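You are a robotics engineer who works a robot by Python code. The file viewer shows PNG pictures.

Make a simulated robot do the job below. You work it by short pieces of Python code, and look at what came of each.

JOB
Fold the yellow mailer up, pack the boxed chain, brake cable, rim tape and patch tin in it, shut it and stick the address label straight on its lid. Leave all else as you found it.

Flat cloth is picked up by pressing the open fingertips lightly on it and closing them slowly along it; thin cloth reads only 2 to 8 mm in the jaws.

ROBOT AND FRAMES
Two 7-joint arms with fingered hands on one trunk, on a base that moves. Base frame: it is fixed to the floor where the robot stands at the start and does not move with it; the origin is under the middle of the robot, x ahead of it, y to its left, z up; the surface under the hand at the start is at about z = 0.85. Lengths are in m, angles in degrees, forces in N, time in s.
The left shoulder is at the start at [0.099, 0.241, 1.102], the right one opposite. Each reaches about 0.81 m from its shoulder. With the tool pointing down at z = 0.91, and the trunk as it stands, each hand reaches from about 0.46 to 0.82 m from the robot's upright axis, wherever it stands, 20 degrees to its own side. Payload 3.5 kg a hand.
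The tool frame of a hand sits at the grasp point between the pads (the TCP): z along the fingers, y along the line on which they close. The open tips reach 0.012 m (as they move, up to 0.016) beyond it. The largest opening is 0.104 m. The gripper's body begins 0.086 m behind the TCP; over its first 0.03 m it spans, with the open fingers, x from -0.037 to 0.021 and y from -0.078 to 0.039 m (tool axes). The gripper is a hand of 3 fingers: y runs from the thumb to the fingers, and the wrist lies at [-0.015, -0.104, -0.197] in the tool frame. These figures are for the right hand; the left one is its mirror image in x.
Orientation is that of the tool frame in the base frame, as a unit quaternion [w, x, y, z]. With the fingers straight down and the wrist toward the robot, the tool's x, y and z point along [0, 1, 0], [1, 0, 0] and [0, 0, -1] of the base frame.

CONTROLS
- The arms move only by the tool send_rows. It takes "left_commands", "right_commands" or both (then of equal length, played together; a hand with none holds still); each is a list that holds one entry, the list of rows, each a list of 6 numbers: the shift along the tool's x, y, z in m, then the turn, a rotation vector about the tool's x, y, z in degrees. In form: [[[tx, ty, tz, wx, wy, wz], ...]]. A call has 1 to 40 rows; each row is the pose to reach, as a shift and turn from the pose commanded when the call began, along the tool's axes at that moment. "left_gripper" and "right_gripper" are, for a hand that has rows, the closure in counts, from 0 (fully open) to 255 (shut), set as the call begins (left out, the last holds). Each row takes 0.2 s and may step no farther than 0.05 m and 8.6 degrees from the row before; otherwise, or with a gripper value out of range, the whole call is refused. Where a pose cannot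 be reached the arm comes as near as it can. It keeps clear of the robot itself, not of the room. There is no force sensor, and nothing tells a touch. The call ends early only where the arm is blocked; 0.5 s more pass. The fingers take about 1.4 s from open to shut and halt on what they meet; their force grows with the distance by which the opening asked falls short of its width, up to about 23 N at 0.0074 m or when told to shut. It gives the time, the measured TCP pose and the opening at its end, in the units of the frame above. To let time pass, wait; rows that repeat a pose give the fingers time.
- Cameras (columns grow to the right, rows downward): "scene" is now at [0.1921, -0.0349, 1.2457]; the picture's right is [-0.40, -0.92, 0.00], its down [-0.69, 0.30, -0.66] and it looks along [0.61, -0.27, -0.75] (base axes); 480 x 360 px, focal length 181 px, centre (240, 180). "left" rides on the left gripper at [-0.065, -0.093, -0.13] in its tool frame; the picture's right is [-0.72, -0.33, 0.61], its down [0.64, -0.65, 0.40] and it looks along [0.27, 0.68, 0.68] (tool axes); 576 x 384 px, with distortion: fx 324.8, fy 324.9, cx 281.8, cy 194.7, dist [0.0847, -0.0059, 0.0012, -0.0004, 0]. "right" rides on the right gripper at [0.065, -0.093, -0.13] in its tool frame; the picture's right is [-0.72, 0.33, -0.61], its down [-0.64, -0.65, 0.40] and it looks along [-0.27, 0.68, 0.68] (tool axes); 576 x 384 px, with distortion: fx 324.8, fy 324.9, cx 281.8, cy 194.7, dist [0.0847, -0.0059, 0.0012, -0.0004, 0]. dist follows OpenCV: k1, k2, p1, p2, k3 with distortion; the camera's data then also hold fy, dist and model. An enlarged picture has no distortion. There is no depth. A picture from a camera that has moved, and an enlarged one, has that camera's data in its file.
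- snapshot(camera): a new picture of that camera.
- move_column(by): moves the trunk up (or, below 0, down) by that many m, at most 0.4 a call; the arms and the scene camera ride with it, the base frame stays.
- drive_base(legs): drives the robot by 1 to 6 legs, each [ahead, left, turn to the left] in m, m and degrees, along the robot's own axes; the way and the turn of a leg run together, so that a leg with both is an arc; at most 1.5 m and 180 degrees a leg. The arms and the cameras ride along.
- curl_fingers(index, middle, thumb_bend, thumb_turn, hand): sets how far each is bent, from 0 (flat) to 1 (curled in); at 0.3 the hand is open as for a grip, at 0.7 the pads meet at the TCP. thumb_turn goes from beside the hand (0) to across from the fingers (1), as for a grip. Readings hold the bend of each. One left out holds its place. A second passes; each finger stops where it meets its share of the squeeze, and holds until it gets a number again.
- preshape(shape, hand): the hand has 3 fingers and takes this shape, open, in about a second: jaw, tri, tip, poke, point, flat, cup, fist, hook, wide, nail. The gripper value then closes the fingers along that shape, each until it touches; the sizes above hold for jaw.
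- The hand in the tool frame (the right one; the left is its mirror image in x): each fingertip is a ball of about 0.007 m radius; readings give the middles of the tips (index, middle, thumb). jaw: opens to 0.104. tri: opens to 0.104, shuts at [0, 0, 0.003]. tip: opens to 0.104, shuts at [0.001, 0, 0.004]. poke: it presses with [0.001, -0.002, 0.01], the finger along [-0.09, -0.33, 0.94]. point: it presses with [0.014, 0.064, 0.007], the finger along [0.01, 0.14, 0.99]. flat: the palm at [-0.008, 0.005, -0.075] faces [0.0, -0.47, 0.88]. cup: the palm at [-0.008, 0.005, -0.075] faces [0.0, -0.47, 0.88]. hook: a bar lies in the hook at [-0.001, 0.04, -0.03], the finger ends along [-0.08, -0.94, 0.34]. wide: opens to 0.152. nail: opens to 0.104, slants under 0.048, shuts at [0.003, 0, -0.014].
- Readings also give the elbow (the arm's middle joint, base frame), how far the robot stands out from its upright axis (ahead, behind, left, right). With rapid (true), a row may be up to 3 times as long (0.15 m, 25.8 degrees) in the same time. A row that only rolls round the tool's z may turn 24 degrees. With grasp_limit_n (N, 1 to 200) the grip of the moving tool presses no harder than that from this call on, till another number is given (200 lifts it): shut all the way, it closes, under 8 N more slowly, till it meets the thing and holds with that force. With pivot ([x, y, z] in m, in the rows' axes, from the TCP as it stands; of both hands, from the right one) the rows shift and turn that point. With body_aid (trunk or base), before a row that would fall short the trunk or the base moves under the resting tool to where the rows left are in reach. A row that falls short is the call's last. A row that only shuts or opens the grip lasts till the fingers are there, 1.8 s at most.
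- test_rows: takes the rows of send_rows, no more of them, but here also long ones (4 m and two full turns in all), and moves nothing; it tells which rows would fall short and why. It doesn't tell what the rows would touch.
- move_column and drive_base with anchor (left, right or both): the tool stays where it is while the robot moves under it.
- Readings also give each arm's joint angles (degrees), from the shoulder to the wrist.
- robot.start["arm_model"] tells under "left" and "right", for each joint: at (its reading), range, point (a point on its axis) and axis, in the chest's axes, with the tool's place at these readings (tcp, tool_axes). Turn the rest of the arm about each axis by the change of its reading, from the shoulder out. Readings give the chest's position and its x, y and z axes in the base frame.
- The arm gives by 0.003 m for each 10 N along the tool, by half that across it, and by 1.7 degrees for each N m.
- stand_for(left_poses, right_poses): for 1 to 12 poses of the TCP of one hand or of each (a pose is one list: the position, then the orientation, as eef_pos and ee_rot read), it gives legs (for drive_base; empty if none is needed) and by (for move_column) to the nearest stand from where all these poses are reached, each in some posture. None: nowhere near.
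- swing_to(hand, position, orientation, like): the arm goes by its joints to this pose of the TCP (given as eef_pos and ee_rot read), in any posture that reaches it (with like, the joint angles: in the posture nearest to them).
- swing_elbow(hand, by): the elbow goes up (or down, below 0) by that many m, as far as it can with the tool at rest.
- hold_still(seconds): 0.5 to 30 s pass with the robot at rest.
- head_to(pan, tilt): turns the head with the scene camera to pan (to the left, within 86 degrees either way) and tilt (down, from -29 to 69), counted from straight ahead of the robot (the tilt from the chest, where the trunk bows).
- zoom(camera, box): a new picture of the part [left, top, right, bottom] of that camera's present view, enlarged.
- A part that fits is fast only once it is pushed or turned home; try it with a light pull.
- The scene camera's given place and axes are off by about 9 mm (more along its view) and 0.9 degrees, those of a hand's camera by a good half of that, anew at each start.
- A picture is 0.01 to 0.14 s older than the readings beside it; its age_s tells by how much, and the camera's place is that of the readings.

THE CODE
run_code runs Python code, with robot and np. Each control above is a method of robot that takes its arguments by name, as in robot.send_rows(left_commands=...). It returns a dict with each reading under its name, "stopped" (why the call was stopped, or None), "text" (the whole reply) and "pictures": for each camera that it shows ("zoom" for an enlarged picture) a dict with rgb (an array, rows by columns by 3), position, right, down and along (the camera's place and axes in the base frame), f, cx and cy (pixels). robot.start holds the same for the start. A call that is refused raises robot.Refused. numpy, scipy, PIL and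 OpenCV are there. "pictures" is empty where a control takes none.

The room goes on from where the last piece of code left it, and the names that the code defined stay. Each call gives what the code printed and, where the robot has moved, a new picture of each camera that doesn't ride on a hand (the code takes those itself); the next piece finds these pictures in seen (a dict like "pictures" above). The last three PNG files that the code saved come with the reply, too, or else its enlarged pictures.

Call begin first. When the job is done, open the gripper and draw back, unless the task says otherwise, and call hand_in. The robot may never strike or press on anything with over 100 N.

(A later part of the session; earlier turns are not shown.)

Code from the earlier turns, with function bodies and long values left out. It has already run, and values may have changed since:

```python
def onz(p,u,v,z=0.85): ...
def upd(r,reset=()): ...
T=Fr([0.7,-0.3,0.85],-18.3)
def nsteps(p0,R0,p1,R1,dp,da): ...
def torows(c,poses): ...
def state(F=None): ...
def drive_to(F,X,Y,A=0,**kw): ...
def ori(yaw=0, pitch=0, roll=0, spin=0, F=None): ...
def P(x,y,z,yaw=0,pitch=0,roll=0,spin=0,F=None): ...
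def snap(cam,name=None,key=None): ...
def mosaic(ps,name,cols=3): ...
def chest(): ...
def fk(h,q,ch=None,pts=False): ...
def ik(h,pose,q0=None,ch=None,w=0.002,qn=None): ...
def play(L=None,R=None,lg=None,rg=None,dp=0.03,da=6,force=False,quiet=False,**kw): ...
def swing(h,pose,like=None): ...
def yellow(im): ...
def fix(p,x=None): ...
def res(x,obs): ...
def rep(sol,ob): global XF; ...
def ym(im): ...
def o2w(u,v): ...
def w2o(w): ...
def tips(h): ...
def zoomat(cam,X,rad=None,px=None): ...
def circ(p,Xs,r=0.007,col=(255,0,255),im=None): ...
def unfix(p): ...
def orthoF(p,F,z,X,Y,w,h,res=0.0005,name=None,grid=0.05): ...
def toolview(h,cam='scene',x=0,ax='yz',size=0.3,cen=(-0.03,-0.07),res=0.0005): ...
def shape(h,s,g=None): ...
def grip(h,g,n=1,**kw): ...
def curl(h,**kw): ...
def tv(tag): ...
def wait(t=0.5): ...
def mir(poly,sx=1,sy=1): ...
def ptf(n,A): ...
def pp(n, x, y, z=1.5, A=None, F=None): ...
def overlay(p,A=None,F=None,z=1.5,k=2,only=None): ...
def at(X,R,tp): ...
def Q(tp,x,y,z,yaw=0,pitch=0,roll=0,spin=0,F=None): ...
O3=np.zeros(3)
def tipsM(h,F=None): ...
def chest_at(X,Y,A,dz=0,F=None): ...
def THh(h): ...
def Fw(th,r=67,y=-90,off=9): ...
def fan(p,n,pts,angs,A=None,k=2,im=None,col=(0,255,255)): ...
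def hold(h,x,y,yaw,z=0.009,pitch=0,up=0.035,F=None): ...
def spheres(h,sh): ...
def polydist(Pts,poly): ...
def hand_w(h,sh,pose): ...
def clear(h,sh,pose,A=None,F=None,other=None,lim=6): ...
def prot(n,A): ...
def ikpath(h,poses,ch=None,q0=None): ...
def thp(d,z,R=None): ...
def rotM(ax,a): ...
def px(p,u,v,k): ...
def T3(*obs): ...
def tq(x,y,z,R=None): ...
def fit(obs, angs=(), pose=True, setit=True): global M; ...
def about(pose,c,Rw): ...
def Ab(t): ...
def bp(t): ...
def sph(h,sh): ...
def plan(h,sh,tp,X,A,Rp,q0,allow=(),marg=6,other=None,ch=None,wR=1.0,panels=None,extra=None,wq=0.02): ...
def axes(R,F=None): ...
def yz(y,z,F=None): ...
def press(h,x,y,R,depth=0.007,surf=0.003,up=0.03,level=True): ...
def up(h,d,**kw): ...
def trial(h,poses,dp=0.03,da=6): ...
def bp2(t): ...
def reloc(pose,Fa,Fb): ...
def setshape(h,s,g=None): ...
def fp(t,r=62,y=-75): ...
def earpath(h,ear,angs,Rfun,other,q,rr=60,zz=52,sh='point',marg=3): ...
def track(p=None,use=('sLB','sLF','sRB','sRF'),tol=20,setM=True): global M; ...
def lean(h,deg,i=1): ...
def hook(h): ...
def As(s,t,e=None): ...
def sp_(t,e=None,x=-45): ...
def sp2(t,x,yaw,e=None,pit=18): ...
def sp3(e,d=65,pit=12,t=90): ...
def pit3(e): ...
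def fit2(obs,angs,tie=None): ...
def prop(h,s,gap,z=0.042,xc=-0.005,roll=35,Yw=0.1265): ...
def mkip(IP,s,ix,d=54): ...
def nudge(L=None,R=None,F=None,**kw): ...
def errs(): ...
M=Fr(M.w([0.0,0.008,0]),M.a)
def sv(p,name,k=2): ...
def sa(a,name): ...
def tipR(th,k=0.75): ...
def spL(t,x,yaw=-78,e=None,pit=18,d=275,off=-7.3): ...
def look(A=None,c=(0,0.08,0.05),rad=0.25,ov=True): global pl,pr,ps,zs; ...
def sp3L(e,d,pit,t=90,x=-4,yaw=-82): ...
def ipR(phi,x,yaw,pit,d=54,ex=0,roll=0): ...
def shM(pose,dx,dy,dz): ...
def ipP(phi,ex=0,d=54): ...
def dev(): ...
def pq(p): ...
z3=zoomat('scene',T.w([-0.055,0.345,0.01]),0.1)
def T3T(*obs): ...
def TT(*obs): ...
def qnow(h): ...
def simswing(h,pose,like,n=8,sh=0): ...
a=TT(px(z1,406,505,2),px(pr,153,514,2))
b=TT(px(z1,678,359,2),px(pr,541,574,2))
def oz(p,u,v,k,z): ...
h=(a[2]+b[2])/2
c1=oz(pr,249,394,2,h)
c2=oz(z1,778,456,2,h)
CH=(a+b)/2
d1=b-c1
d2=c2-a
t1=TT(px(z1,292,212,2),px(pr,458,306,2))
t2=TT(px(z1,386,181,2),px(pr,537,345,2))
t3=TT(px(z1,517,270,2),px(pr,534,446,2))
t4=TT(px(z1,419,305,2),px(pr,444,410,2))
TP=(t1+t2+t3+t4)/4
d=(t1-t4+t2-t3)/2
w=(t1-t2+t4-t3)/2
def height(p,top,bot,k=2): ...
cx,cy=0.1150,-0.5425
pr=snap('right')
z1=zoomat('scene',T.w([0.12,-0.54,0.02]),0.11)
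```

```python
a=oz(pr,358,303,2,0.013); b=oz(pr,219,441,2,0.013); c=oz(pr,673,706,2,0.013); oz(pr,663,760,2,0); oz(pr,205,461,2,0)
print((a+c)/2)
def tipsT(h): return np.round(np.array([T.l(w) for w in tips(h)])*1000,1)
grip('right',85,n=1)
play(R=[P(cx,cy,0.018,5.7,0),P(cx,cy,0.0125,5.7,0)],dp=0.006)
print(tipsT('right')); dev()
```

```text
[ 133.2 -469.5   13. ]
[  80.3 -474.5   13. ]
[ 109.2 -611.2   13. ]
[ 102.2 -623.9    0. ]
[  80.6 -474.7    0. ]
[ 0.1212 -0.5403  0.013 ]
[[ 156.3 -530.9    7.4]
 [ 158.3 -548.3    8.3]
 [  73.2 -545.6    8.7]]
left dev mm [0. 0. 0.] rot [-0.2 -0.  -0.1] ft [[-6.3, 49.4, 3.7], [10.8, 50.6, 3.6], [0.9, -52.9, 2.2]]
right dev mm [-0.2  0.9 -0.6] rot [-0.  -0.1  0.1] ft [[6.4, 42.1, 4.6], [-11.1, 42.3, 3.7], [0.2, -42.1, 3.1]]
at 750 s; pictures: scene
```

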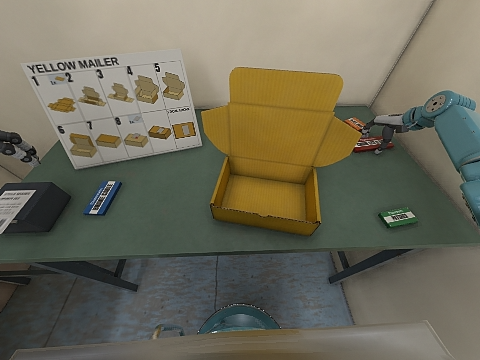

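```python
grip('right',255,n=3,grasp_limit_n=20)
print(tipsT('right')); dev(); state()
play(R=[P(cx,cy,0.05,5.7,0)],dp=0.008)
print(tipsT('right')); dev()
pr=snap('right'); z1=zoomat('scene',T.w([0.12,-0.54,0.04]),0.11)
sv(pr,'a.png',2); sv(z1,'b.png',2)
```

```text
[[ 146.9 -532.5    7.7]
 [ 149.6 -549.5    7.6]
 [  81.8 -545.6    8.3]]
left dev mm [ 0.2  0.1 -0.1] rot [-0.2 -0.  -0.1] ft [[-6.3, 49.4, 3.7], [10.8, 50.6, 3.6], [0.9, -52.9, 2.2]]
right dev mm [-0.   0.9 -0.5] rot [-0.1 -0.1  0.3] ft [[5.8, 32.5, 4.3], [-11.4, 33.4, 4.4], [-0.5, -33.6, 3.7]]
t 751.5 base [-0.5331 -0.0329] 0.0 chest [-0.4748 -0.0291  0.3075]
left [-0.1411  0.3821  0.2002] y [ 0.66 -0.74  0.09] z [ 0.06 -0.07 -1.  ] gap 0.0883 jaw q [107.5, 99.7, -80.4, 111.7, 119.4, -71.5, -35.8] elb [-0.48  0.51  0.31]
right [ 0.1152 -0.5416  0.012 ] y [0.99 0.1  0.  ] z [ 0. -0. -1.] gap 0.051 jaw q [67.8, 44.2, -30.5, 42.1, 63.6, -60.5, -25.3] elb [-0.25 -0.47  0.21]
[[ 148.5 -534.1   46. ]
 [ 151.1 -551.1   45.9]
 [  83.4 -547.    46.6]]
left dev mm [ 0.2 -0.1  0. ] rot [-0.2 -0.  -0.1] ft [[-6.3, 49.4, 3.7], [10.8, 50.6, 3.6], [0.9, -52.9, 2.2]]
right dev mm [ 1.8 -0.2  0.3] rot [-0.1 -0.1  0.1] ft [[5.8, 32.5, 4.3], [-11.4, 33.4, 4.4], [-0.5, -33.6, 3.7]]
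at 753 s; pictures: scene, a.png, b.png
```

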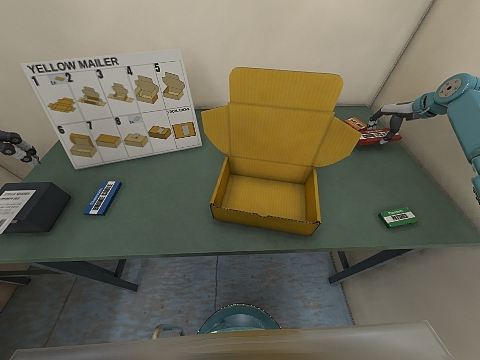

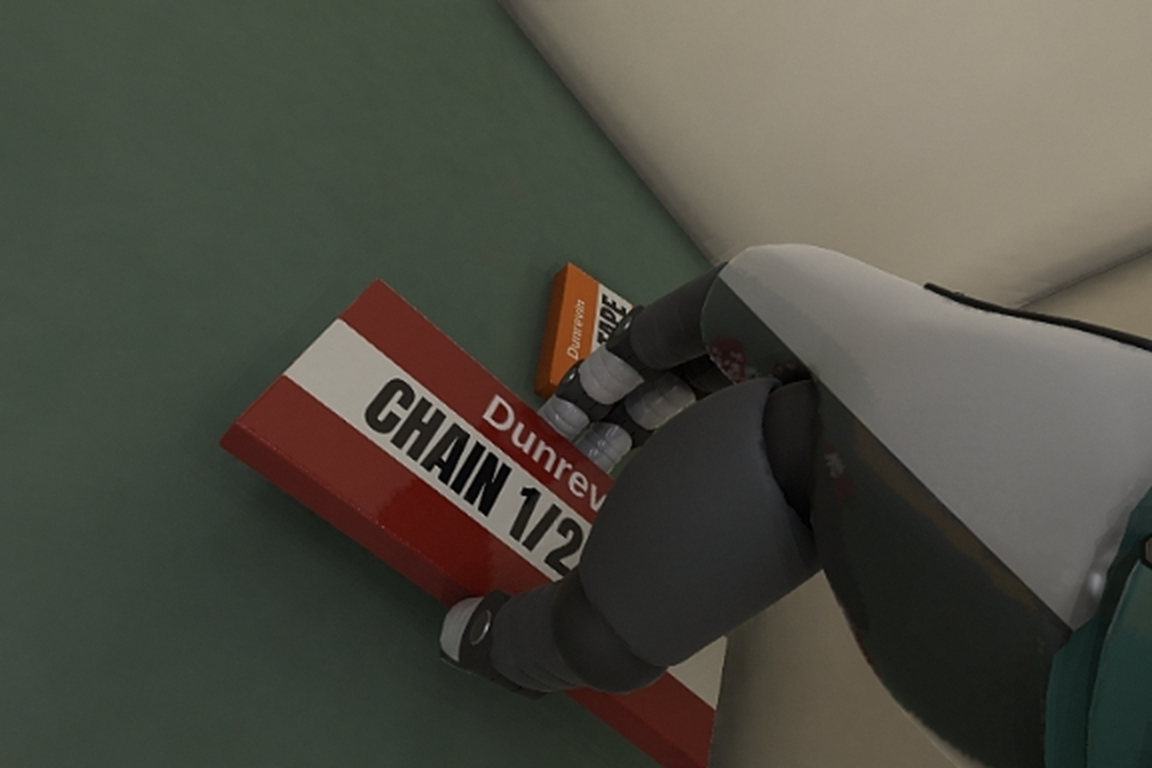

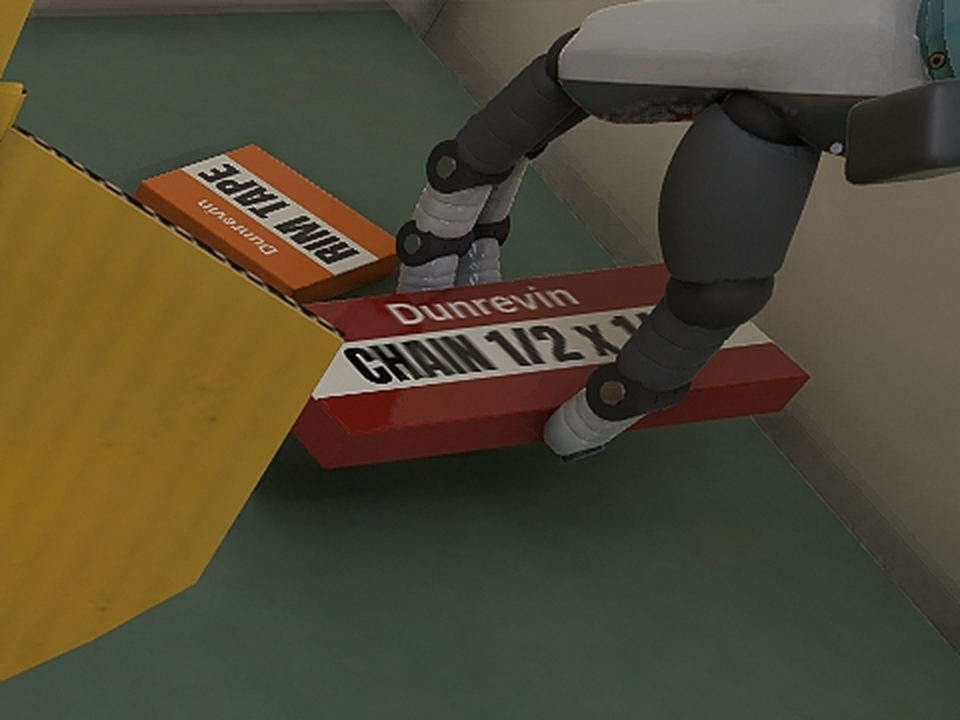

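```python
path=[P(0.08,-0.54,0.11,5.7,0),P(-0.1,-0.47,0.115,0,0),Q(O3,-0.03,-0.24,0.115,5,0),Q(O3,-0.02,-0.1,0.115,0,0),Q(O3,0.012,0.0,0.115,0,0)]
rows=trial('right',path+[Q(O3,0.018,0,0.015,0,0)])
for q in rows:
    c=clear('right',120,q,lim=22)
    if c: print(np.round(M.l(q[0])*1000),c[:3])
```

```text
20 right hand would fall short: row 10, 11, 12, 13, 14, 15, 16, 17, 18, 19 (row 10: joint 4 at its end (1 is at the shoulder); short by 0.018 m and 1.0 degrees; another posture of the arm reaches the last pose; with body_aid the robot looks for a place from which the rows are in reach)
[ 12.   0. 115.] [(19.8, 'middle1', 'lid'), (21.5, 'middle2', 'lid')]
[14.  0. 82.] [(15.2, 'middle1', 'lid'), (16.8, 'middle2', 'lid'), (21.0, 'middle2', 'B')]
[16. -0. 48.] [(10.6, 'middle1', 'lid'), (10.7, 'middle1', 'B'), (12.5, 'middle2', 'B')]
[18.  0. 15.] [(0.7, 'middle3', 'base'), (1.2, 'index3', 'base'), (2.2, 'thumb3', 'base')]
at 753 s; pictures: scene
```

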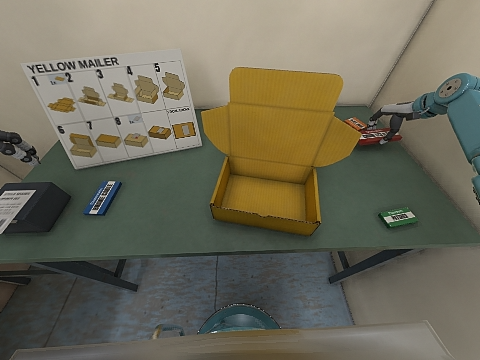

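```python
play(R=[P(0.09,-0.535,0.07,3,0)],dp=0.015)
drive_to(T,-0.63,-0.03,0)
r=robot.move_column(by=0.05); upd(r,('left','right')); print(r['stopped'])
state()
path=[P(-0.1,-0.47,0.115,0,0),Q(O3,-0.03,-0.24,0.115,5,0),Q(O3,-0.02,-0.1,0.115,0,0),Q(O3,0.008,0.0,0.115,0,0)]
rows=trial('right',path+[Q(O3,0.014,0,0.015,0,0)])
```

```text
None
t 756.6 base [-0.6324 -0.0262] 0.2 chest [-0.5886 -0.0263  0.3574]
left [-0.2409  0.3874  0.2497] y [ 0.67 -0.74  0.09] z [ 0.07 -0.07 -1.  ] gap 0.0883 jaw q [71.0, 99.1, -51.1, 109.0, 123.5, -66.6, -38.8] elb [-0.58  0.51  0.38]
right [-0.0058 -0.5294  0.1172] y [1.   0.06 0.  ] z [ 0.    0.01 -1.  ] gap 0.0495 jaw q [62.5, 45.0, -18.7, 55.6, 53.1, -72.1, -16.0] elb [-0.37 -0.47  0.25]
16 every row is in reach
at 757 s; pictures: scene
```

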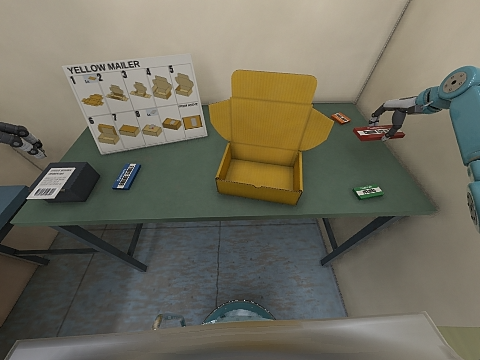

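```python
play(R=path,dp=0.022)
state()
look(c=(0,0,0.07),rad=0.22)
```

```text
t 762.2 base [-0.6325 -0.0262] 0.2 chest [-0.5886 -0.0258  0.358 ]
left [-0.2412  0.3873  0.2501] y [ 0.67 -0.74  0.09] z [ 0.07 -0.07 -1.  ] gap 0.0883 jaw q [70.9, 99.0, -51.4, 109.0, 123.3, -66.3, -38.9] elb [-0.59  0.52  0.38]
right [-0.0941 -0.122   0.1147] y [ 0.97 -0.23  0.  ] z [ 0.   -0.01 -1.  ] gap 0.0494 jaw q [54.6, 12.0, -44.4, 104.0, 10.6, -109.0, 56.2] elb [-0.34 -0.31  0.17]
at 762 s; pictures: scene, a.png, b.png, c.png
```

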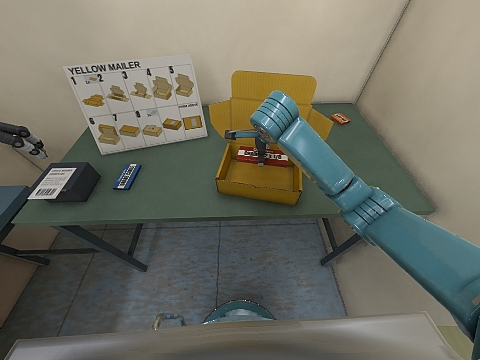

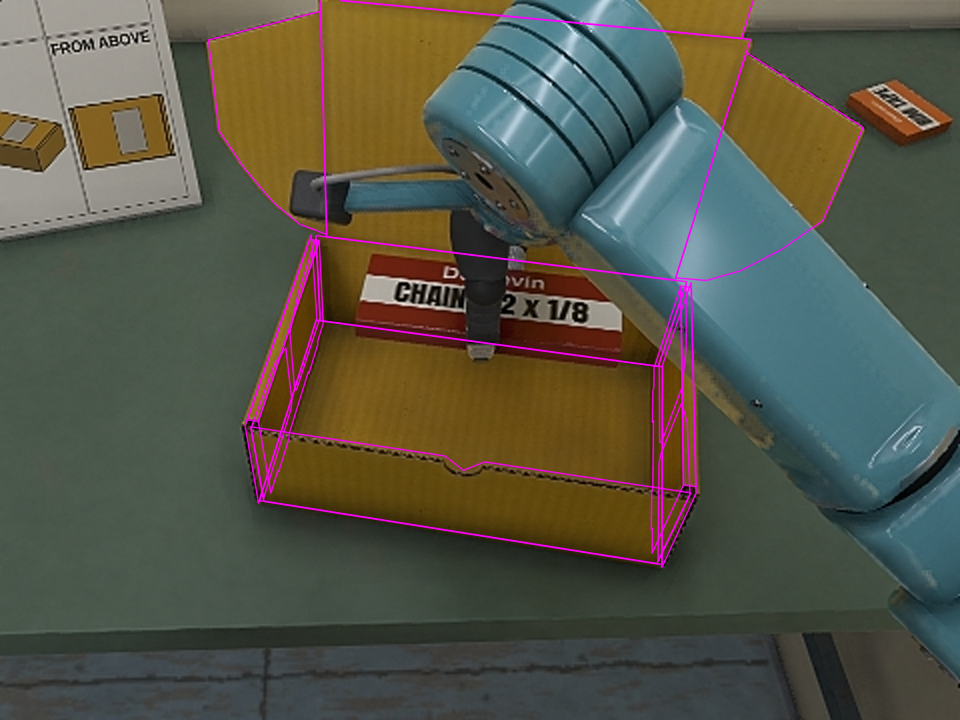

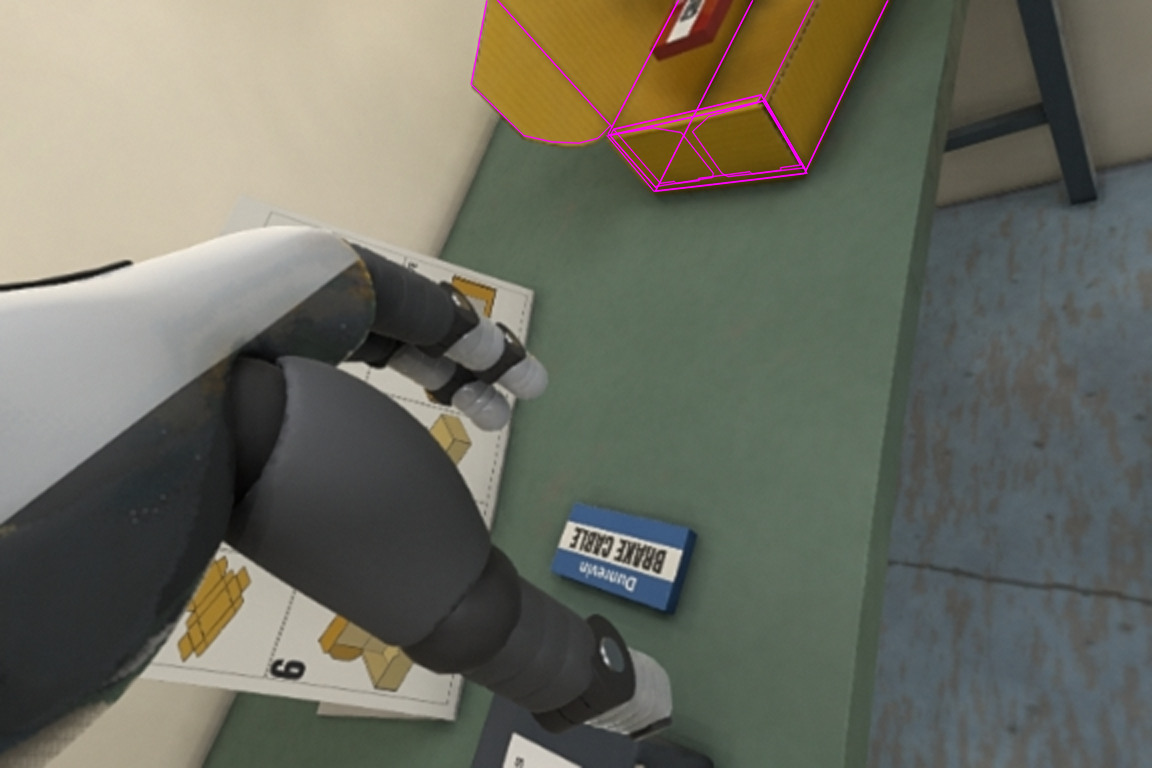

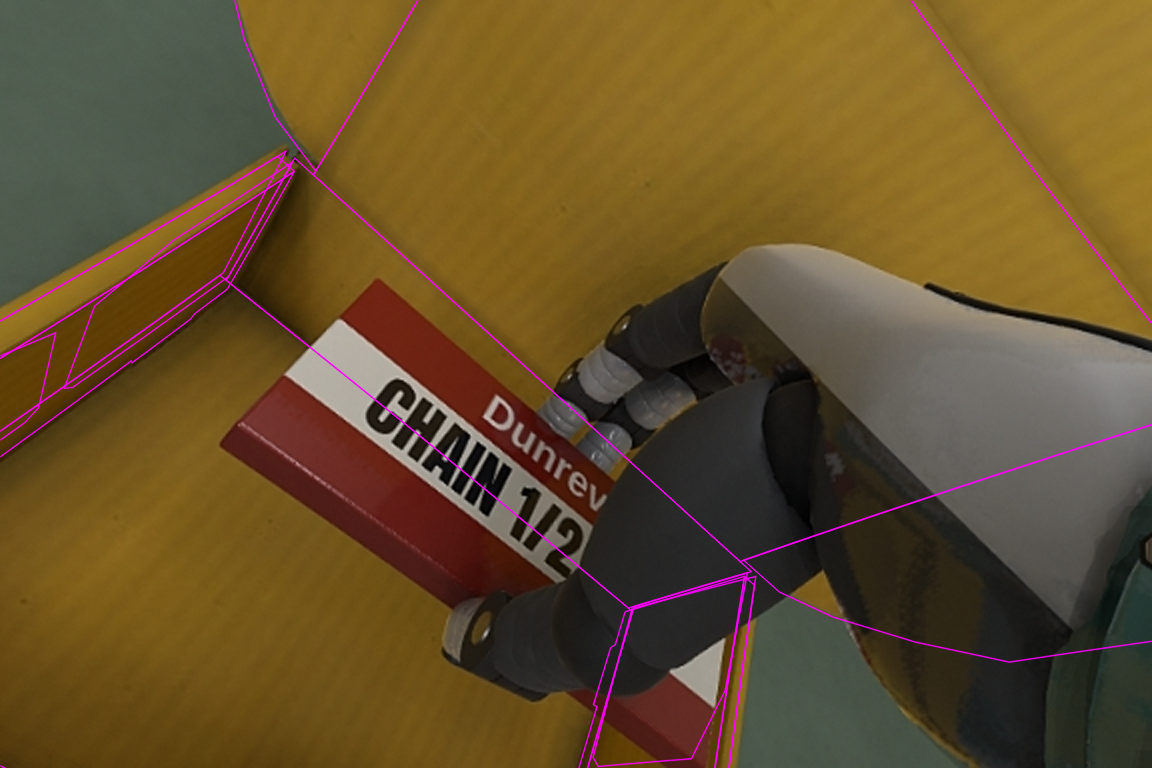

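```python
play(R=[Q(O3,0.014,0,0.03,0,0)],dp=0.015); dev()
play(R=[Q(O3,0.014,0,0.0150,0,0)],dp=0.005); dev(); print(tipsM('right'))
grip('right',95,n=2); print(tipsM('right')); state()
play(R=[Q(O3,0.012,0,0.05,0,0),Q(O3,0.0,0,0.12,0,0)],dp=0.02)
look(c=(0,0,0.05),rad=0.22)
```

```text
right err(T) mm [-1.5 -0.6  3.2] deg 0.4
left dev mm [-0.3 -0.2  0.5] rot [0. 0. 0.] ft [[-6.3, 49.4, 3.7], [10.8, 50.6, 3.6], [0.9, -52.9, 2.2]]
right dev mm [-1.4 -0.9  3.2] rot [-0.3 -0.2  0.3] ft [[5.8, 32.5, 4.3], [-11.4, 33.4, 4.4], [-0.5, -33.6, 3.7]]
right err(T) mm [-1.5 -1.6  2.6] deg 0.4
left dev mm [-0.3 -0.1  0.5] rot [0. 0. 0.] ft [[-6.3, 49.4, 3.7], [10.8, 50.6, 3.6], [0.9, -52.9, 2.2]]
right dev mm [-1.1 -1.9  2.6] rot [-0.3 -0.2  0.3] ft [[5.8, 32.5, 4.3], [-11.4, 33.4, 4.4], [-0.5, -33.6, 3.7]]
[[ 45.4   4.   13.4]
 [ 46.4 -13.2  13.4]
 [-20.7  -2.6  13.8]]
[[ 53.8   4.2  14.5]
 [ 52.4 -13.4  13.6]
 [-28.1  -2.   14.7]]
t 766.4 base [-0.6325 -0.0262] 0.3 chest [-0.5888 -0.0257  0.3581]
left [-0.2414  0.3875  0.2501] y [ 0.67 -0.74  0.09] z [ 0.07 -0.07 -1.  ] gap 0.0883 jaw q [70.9, 99.0, -51.4, 109.0, 123.3, -66.3, -38.9] elb [-0.59  0.52  0.38]
right [-0.0876 -0.1259  0.0177] y [ 0.97 -0.23  0.01] z [ 0.01 -0.01 -1.  ] gap 0.0665 jaw q [45.4, 13.8, -47.7, 96.7, 4.9, -93.6, 58.6] elb [-0.37 -0.32  0.13]
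right err(T) mm [-1.   2.9  0.8] deg 0.5
at 768 s; pictures: scene, a.png, b.png, c.png
```

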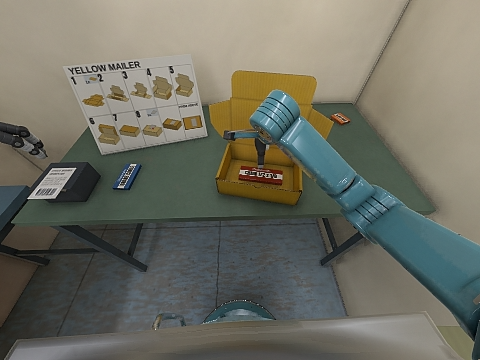

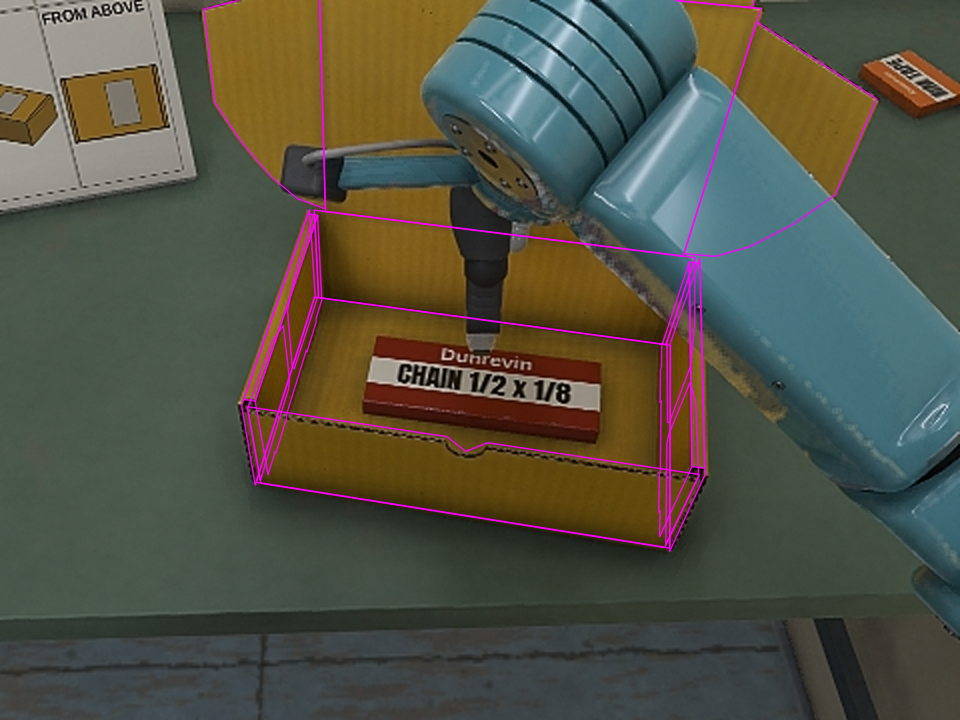

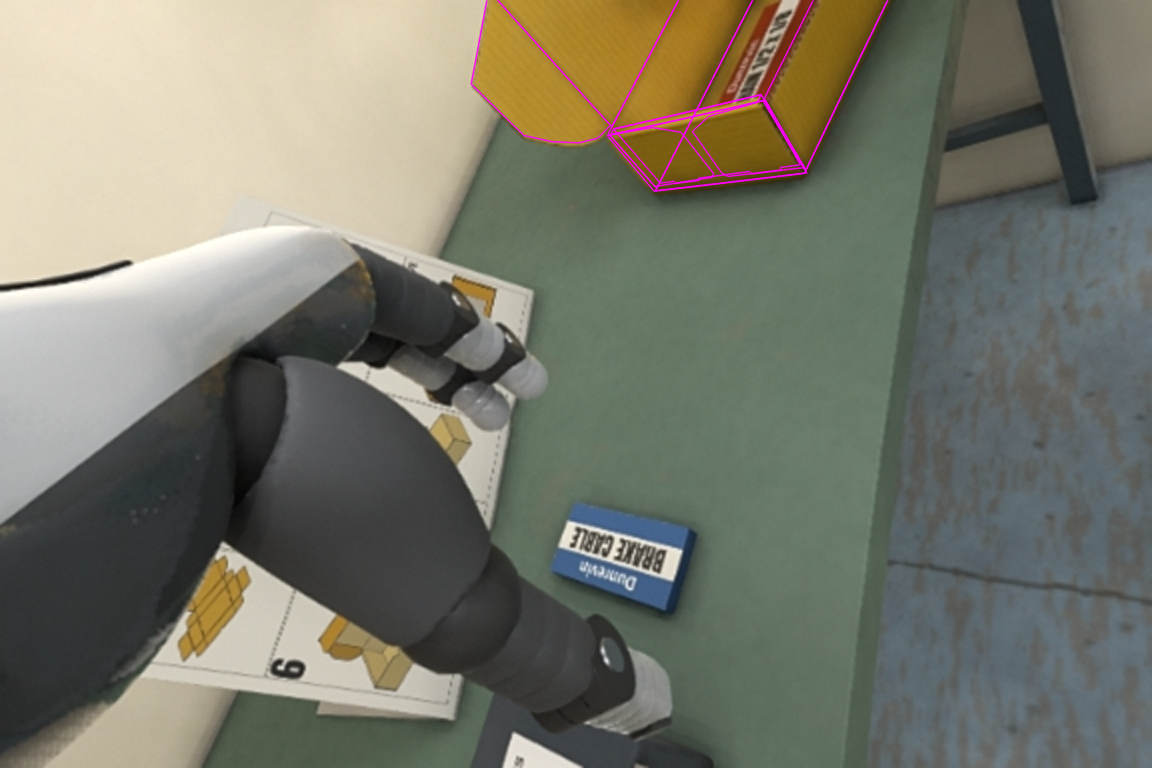

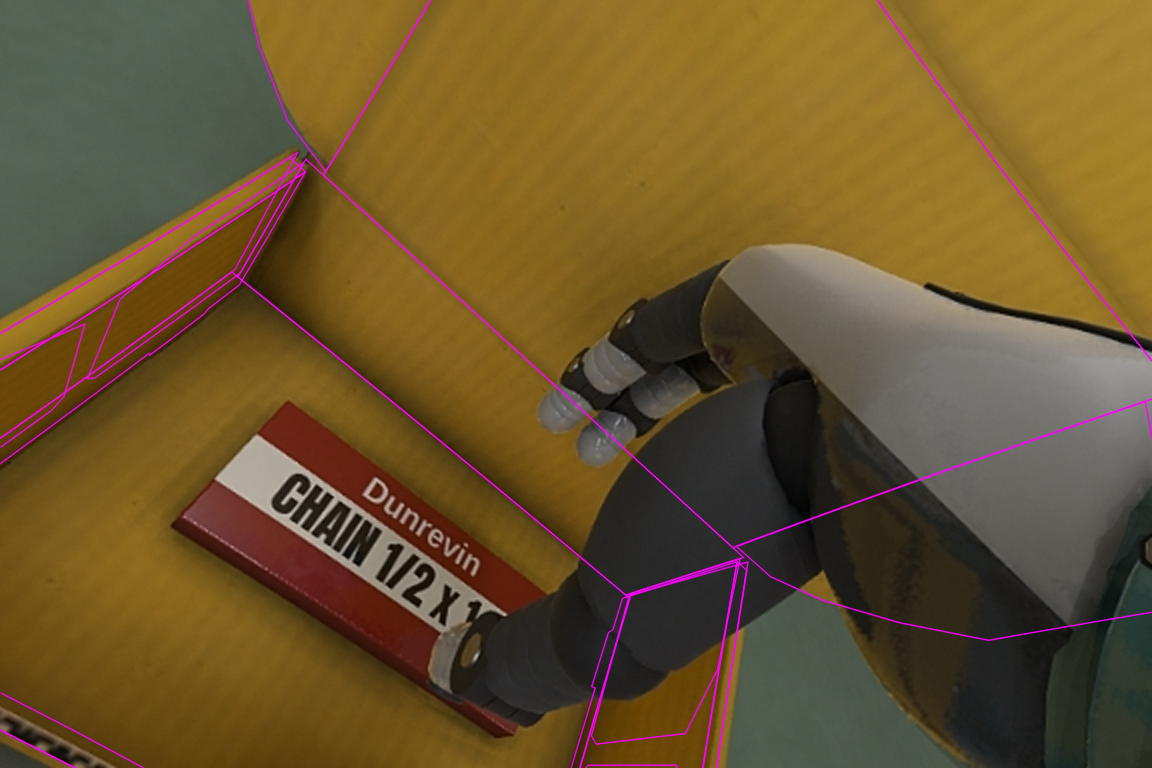

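```python
play(R=[Q(O3,-0.03,-0.1,0.125,0,0),Q(O3,-0.04,-0.24,0.125,8,0),P(-0.14,-0.47,0.14,5,0)])
cx,cy=-0.066,0.339
pick=[P(-0.12,0.35,0.17,-75,0),P(cx,cy,0.07,-95.7,0),P(cx,cy,0.012,-95.7,0)]
carry=[P(cx,cy,0.08,-95.7,0),P(-0.1,0.25,0.115,-60,0),Q(O3,-0.04,0.2,0.12,-10,0),Q(O3,-0.02,0.1,0.12,0,0),Q(O3,0.008,0,0.12,0,0),Q(O3,0.012,0,0.028,0,0)]
_=trial('left',pick); _=trial('left',pick+carry)
state()
```

```text
9 left hand would fall short: row 8, 9 (row 8: the arm is stretched; short by 0.011 m and 0.0 degrees; the last pose is in reach with the trunk moved by -0.15 m; with body_aid the robot looks for a place from which the rows are in reach)
29 left hand would fall short: row 8, 9, 10 (row 8: the arm is stretched; short by 0.011 m and 0.0 degrees; another posture of the arm reaches the last pose; with body_aid the robot looks for a place from which the rows are in reach)
t 771.3 base [-0.6325 -0.0262] 0.2 chest [-0.5888 -0.0256  0.358 ]
left [-0.2415  0.3875  0.2502] y [ 0.67 -0.74  0.09] z [ 0.07 -0.07 -1.  ] gap 0.0883 jaw q [70.9, 99.0, -51.4, 109.0, 123.3, -66.3, -38.9] elb [-0.59  0.52  0.38]
right [-0.142  -0.4701  0.1407] y [1.   0.09 0.  ] z [ 0.01 -0.   -1.  ] gap 0.0662 jaw q [23.6, 61.6, 2.6, 106.0, 61.2, -78.9, 8.5] elb [-0.5  -0.53  0.23]
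at 771 s; pictures: scene
```

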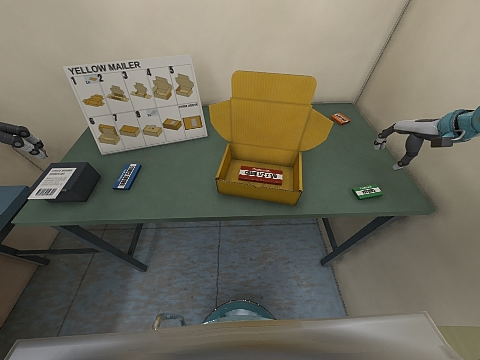

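```python
drive_to(T,-0.585,0.025,-3)
state()
_=trial('left',pick+carry)
```

```text
t 772.9 base [-0.5872  0.0248] -2.9 chest [-0.5405  0.0215  0.3577]
left [-0.1713  0.4147  0.2507] y [ 0.63 -0.77  0.09] z [ 0.06 -0.07 -1.  ] gap 0.0883 jaw q [70.9, 99.0, -51.4, 109.0, 123.3, -66.3, -38.9] elb [-0.5   0.56  0.38]
right [-0.1182 -0.4452  0.1401] y [1.   0.04 0.  ] z [ 0. -0. -1.] gap 0.0662 jaw q [23.5, 61.6, 2.6, 106.2, 61.2, -78.9, 8.7] elb [-0.48 -0.49  0.23]
28 every row is in reach
at 773 s; pictures: scene
```

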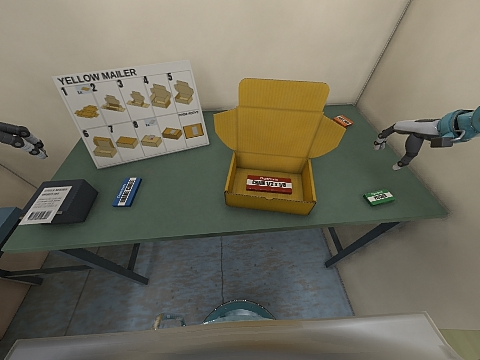

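```python
play(L=pick[:2],lg=70)
play(L=[P(cx,cy,0.035,-95.7,0)],dp=0.015)
state(); print(tipsT('left'))
pl=snap('left'); z3=zoomat('scene',T.w([cx,cy+0.03,0.04]),0.14)
sv(pl,'a.png',2); sv(z3,'b.png',2)
```

```text
t 776.1 base [-0.5871  0.0248] -3.0 chest [-0.5406  0.0215  0.358 ]
left [-0.0657  0.3387  0.0354] y [-0.1 -1.   0. ] z [ 0.  0. -1.] gap 0.0745 jaw q [65.3, 52.2, -59.5, 66.2, 108.0, -82.9, -86.8] elb [-0.32  0.48  0.26]
right [-0.1183 -0.4452  0.1402] y [1.   0.03 0.  ] z [ 0. -0. -1.] gap 0.0662 jaw q [23.5, 61.6, 2.6, 106.2, 61.1, -78.9, 8.6] elb [-0.48 -0.49  0.23]
[[-76.4 294.8  31.6]
 [-59.1 293.8  31.5]
 [-61.6 383.7  31.5]]
at 776 s; pictures: scene, a.png, b.png
```

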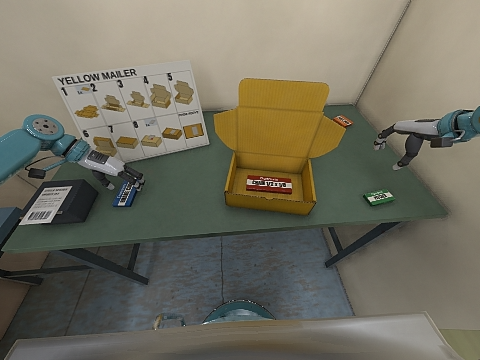

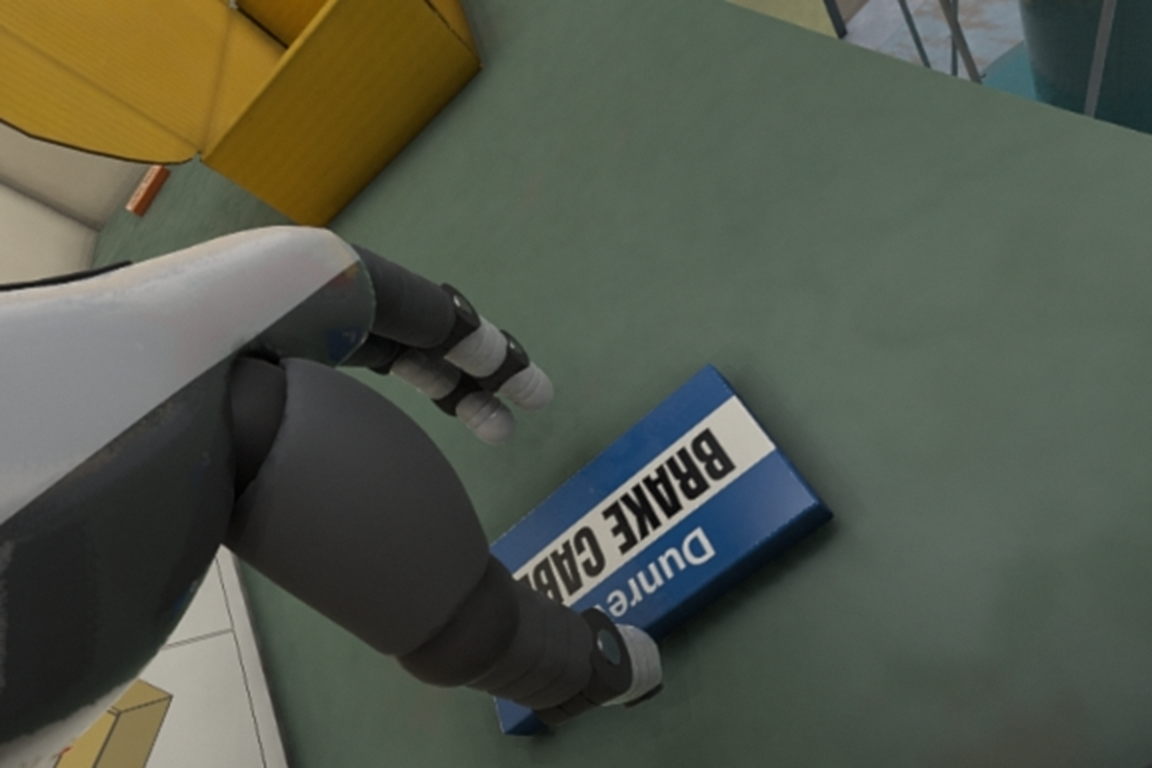

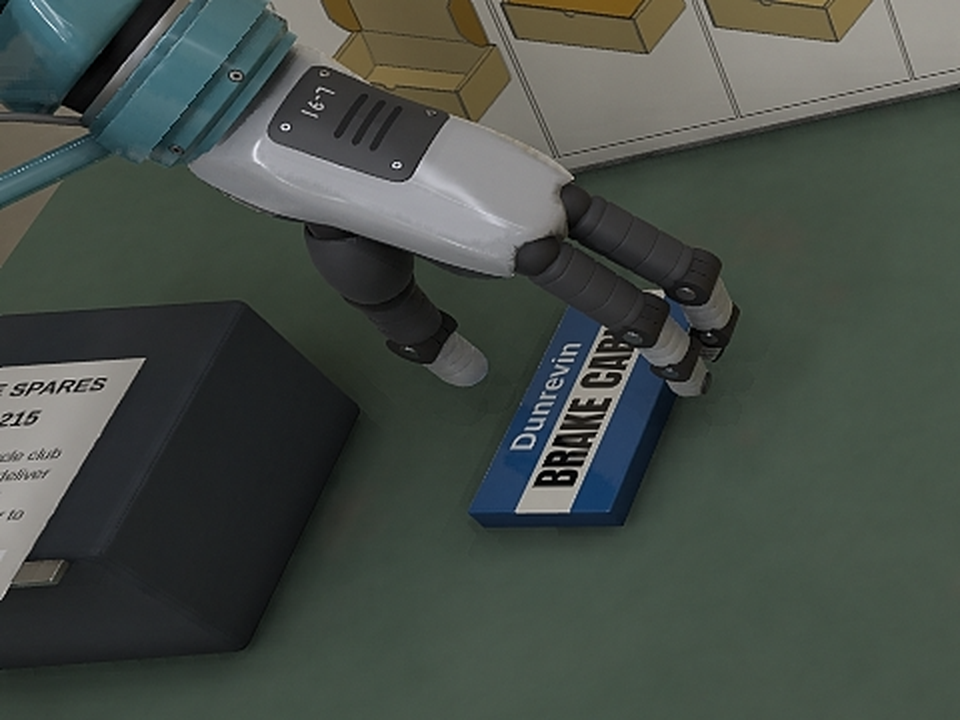

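```python
a=oz(pl,711,363,2,0.0105); b=oz(pl,822,503,2,0.0105); c=oz(pl,501,731,2,0.0105); oz(pl,834,517,2,0)
a2=oz(z3,609,513,2,0.0105); b2=oz(z3,469,513,2,0.0105)
ctr=(a+c)/2; print(ctr,np.degrees(np.arctan2(*(c-b)[1::-1])),np.linalg.norm(c-b),np.linalg.norm(a-b))
cx,cy=ctr[0]-0.001,ctr[1]
play(L=[P(cx,cy,0.02,-95.7,0)],lg=85,dp=0.008)
play(L=[P(cx,cy,0.0108,-95.7,0)],dp=0.005)
print(tipsT('left')); dev()
grip('left',255,n=3,grasp_limit_n=15)
print(tipsT('left')); dev()
play(L=[P(cx,cy,0.05,-95.7,0)],dp=0.008)
state()
pl=snap('left'); z3=zoomat('scene',T.w([cx,cy+0.03,0.04]),0.14)
sv(pl,'a.png',2); sv(z3,'b.png',2)
```

```text
[-115.2  314.5   10.5]
[-110.2  367.6   10.5]
[ -2.4 355.3  10.5]
[-109.3  367.3    0. ]
[-122.3  319.8   10.5]
[-116.6  373.2   10.5]
[-0.0588  0.3349  0.0105] -6.4870069408798985 0.1084782702970767 0.053275743429473964
[[-67.6 294.9   8.5]
 [-52.  295.5   8.8]
 [-53.9 380.   10. ]]
left dev mm [1.1 2.2 1.6] rot [ 0.  0. -0.] ft [[-5.2, 42.6, 3.9], [10.3, 40.4, 3.6], [0.0, -43.5, 2.4]]
right dev mm [-0.3 -0.1  0.3] rot [ 0.  -0.  -0.1] ft [[5.8, 40.8, 3.5], [-11.7, 39.4, 4.4], [-0.1, -41.1, 2.7]]
[[-67.3 306.2   7.6]
 [-50.2 303.3   8.3]
 [-53.8 373.3  10.1]]
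left dev mm [1.2 1.7 1.9] rot [-0.1 -0.  -0. ] ft [[-6.0, 30.9, 5.2], [11.3, 32.0, 4.5], [0.7, -37.2, 2.5]]
right dev mm [-0.3 -0.2  0.2] rot [ 0.  -0.  -0.1] ft [[5.8, 40.8, 3.5], [-11.7, 39.4, 4.4], [-0.1, -41.1, 2.7]]
t 781.0 base [-0.5871  0.0248] -3.0 chest [-0.5407  0.0216  0.358 ]
left [-0.058   0.3364  0.05  ] y [-0.1 -1.   0. ] z [ 0.  0. -1.] gap 0.0468 jaw q [66.9, 51.2, -58.3, 65.3, 107.1, -85.0, -85.6] elb [-0.31  0.47  0.26]
right [-0.1184 -0.4452  0.1404] y [1.   0.03 0.  ] z [ 0. -0. -1.] gap 0.0662 jaw q [23.5, 61.6, 2.6, 106.2, 61.1, -78.9, 8.6] elb [-0.48 -0.49  0.23]
at 781 s; pictures: scene, a.png, b.png
```

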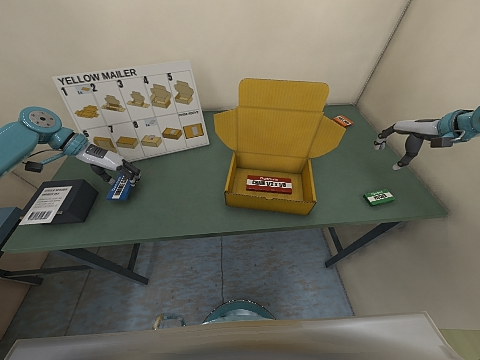

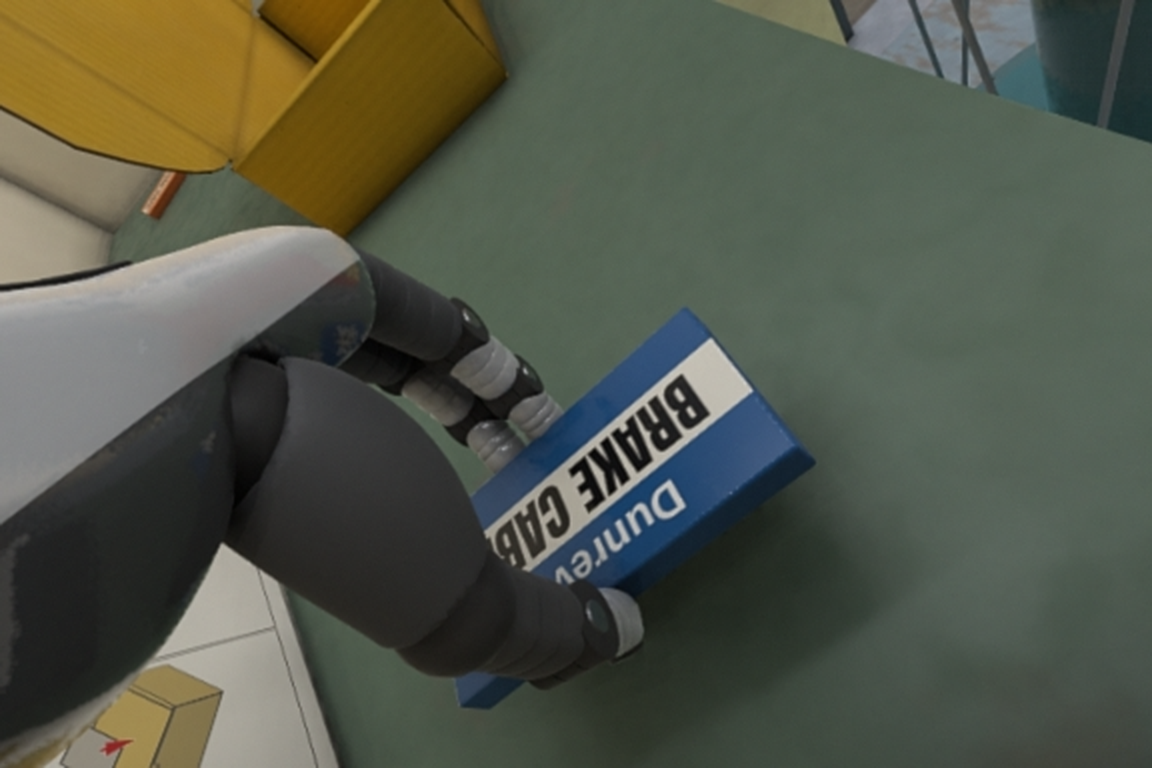

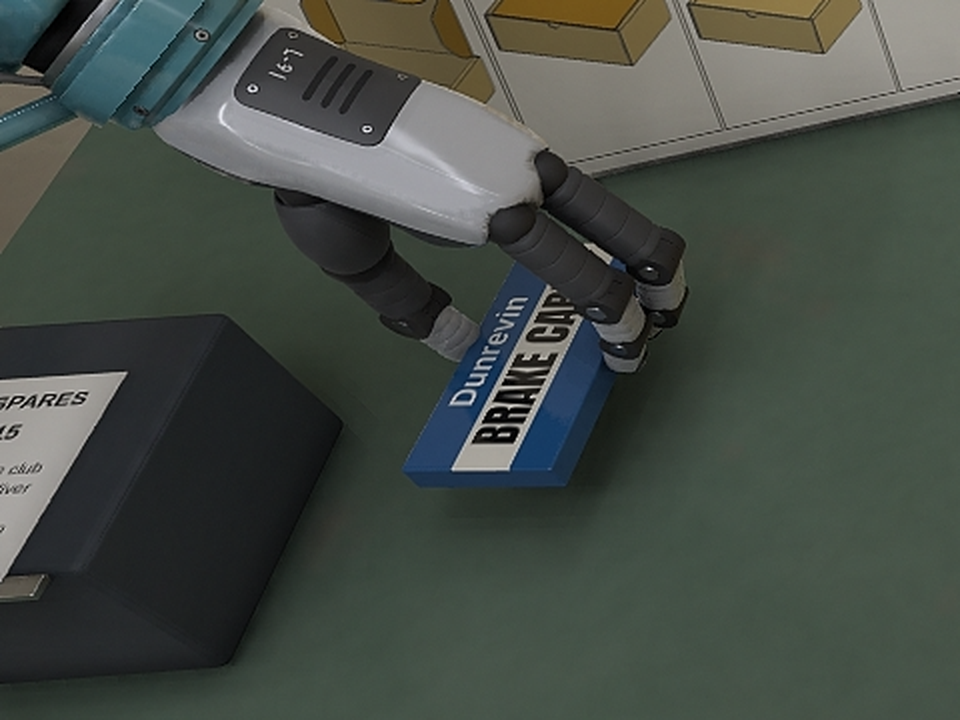

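```python
carry=[P(cx,cy,0.085,-95.7,0),P(-0.1,0.25,0.12,-60,0),Q(O3,-0.04,0.2,0.12,-10,0),Q(O3,-0.02,0.1,0.12,0,0),Q(O3,0.008,0,0.12,0,0)]
play(L=carry,dp=0.022,da=5)
play(L=[Q(O3,0.015,0,0.045,0,0)],dp=0.015); dev(); state()
look(c=(0,0,0.05),rad=0.17)
```

```text
left err(T) mm [ 2.7  0.8 -3.7] deg 0.5
left dev mm [ 2.5  1.4 -3.7] rot [ 0.4 -0.2  0. ] ft [[-5.1, 29.0, 3.6], [10.5, 28.2, 3.4], [-0.2, -35.7, 2.9]]
right dev mm [-0.1  0.   0.2] rot [ 0.  -0.  -0.1] ft [[5.8, 40.8, 3.5], [-11.7, 39.4, 4.4], [-0.1, -41.1, 2.7]]
t 788.7 base [-0.5871  0.0248] -3.0 chest [-0.54   0.022  0.356]
left [-0.0825 -0.1239  0.0413] y [ 0.97 -0.24  0.  ] z [ 0.01  0.01 -1.  ] gap 0.0468 jaw q [78.9, -5.5, -90.4, 77.0, 35.5, -77.5, 77.1] elb [-0.23  0.19  0.27]
right [-0.1183 -0.4452  0.1403] y [1.   0.03 0.  ] z [ 0. -0. -1.] gap 0.0662 jaw q [23.6, 61.6, 2.6, 106.2, 61.2, -79.0, 8.7] elb [-0.48 -0.49  0.23]
at 789 s; pictures: scene, a.png, b.png, c.png
```

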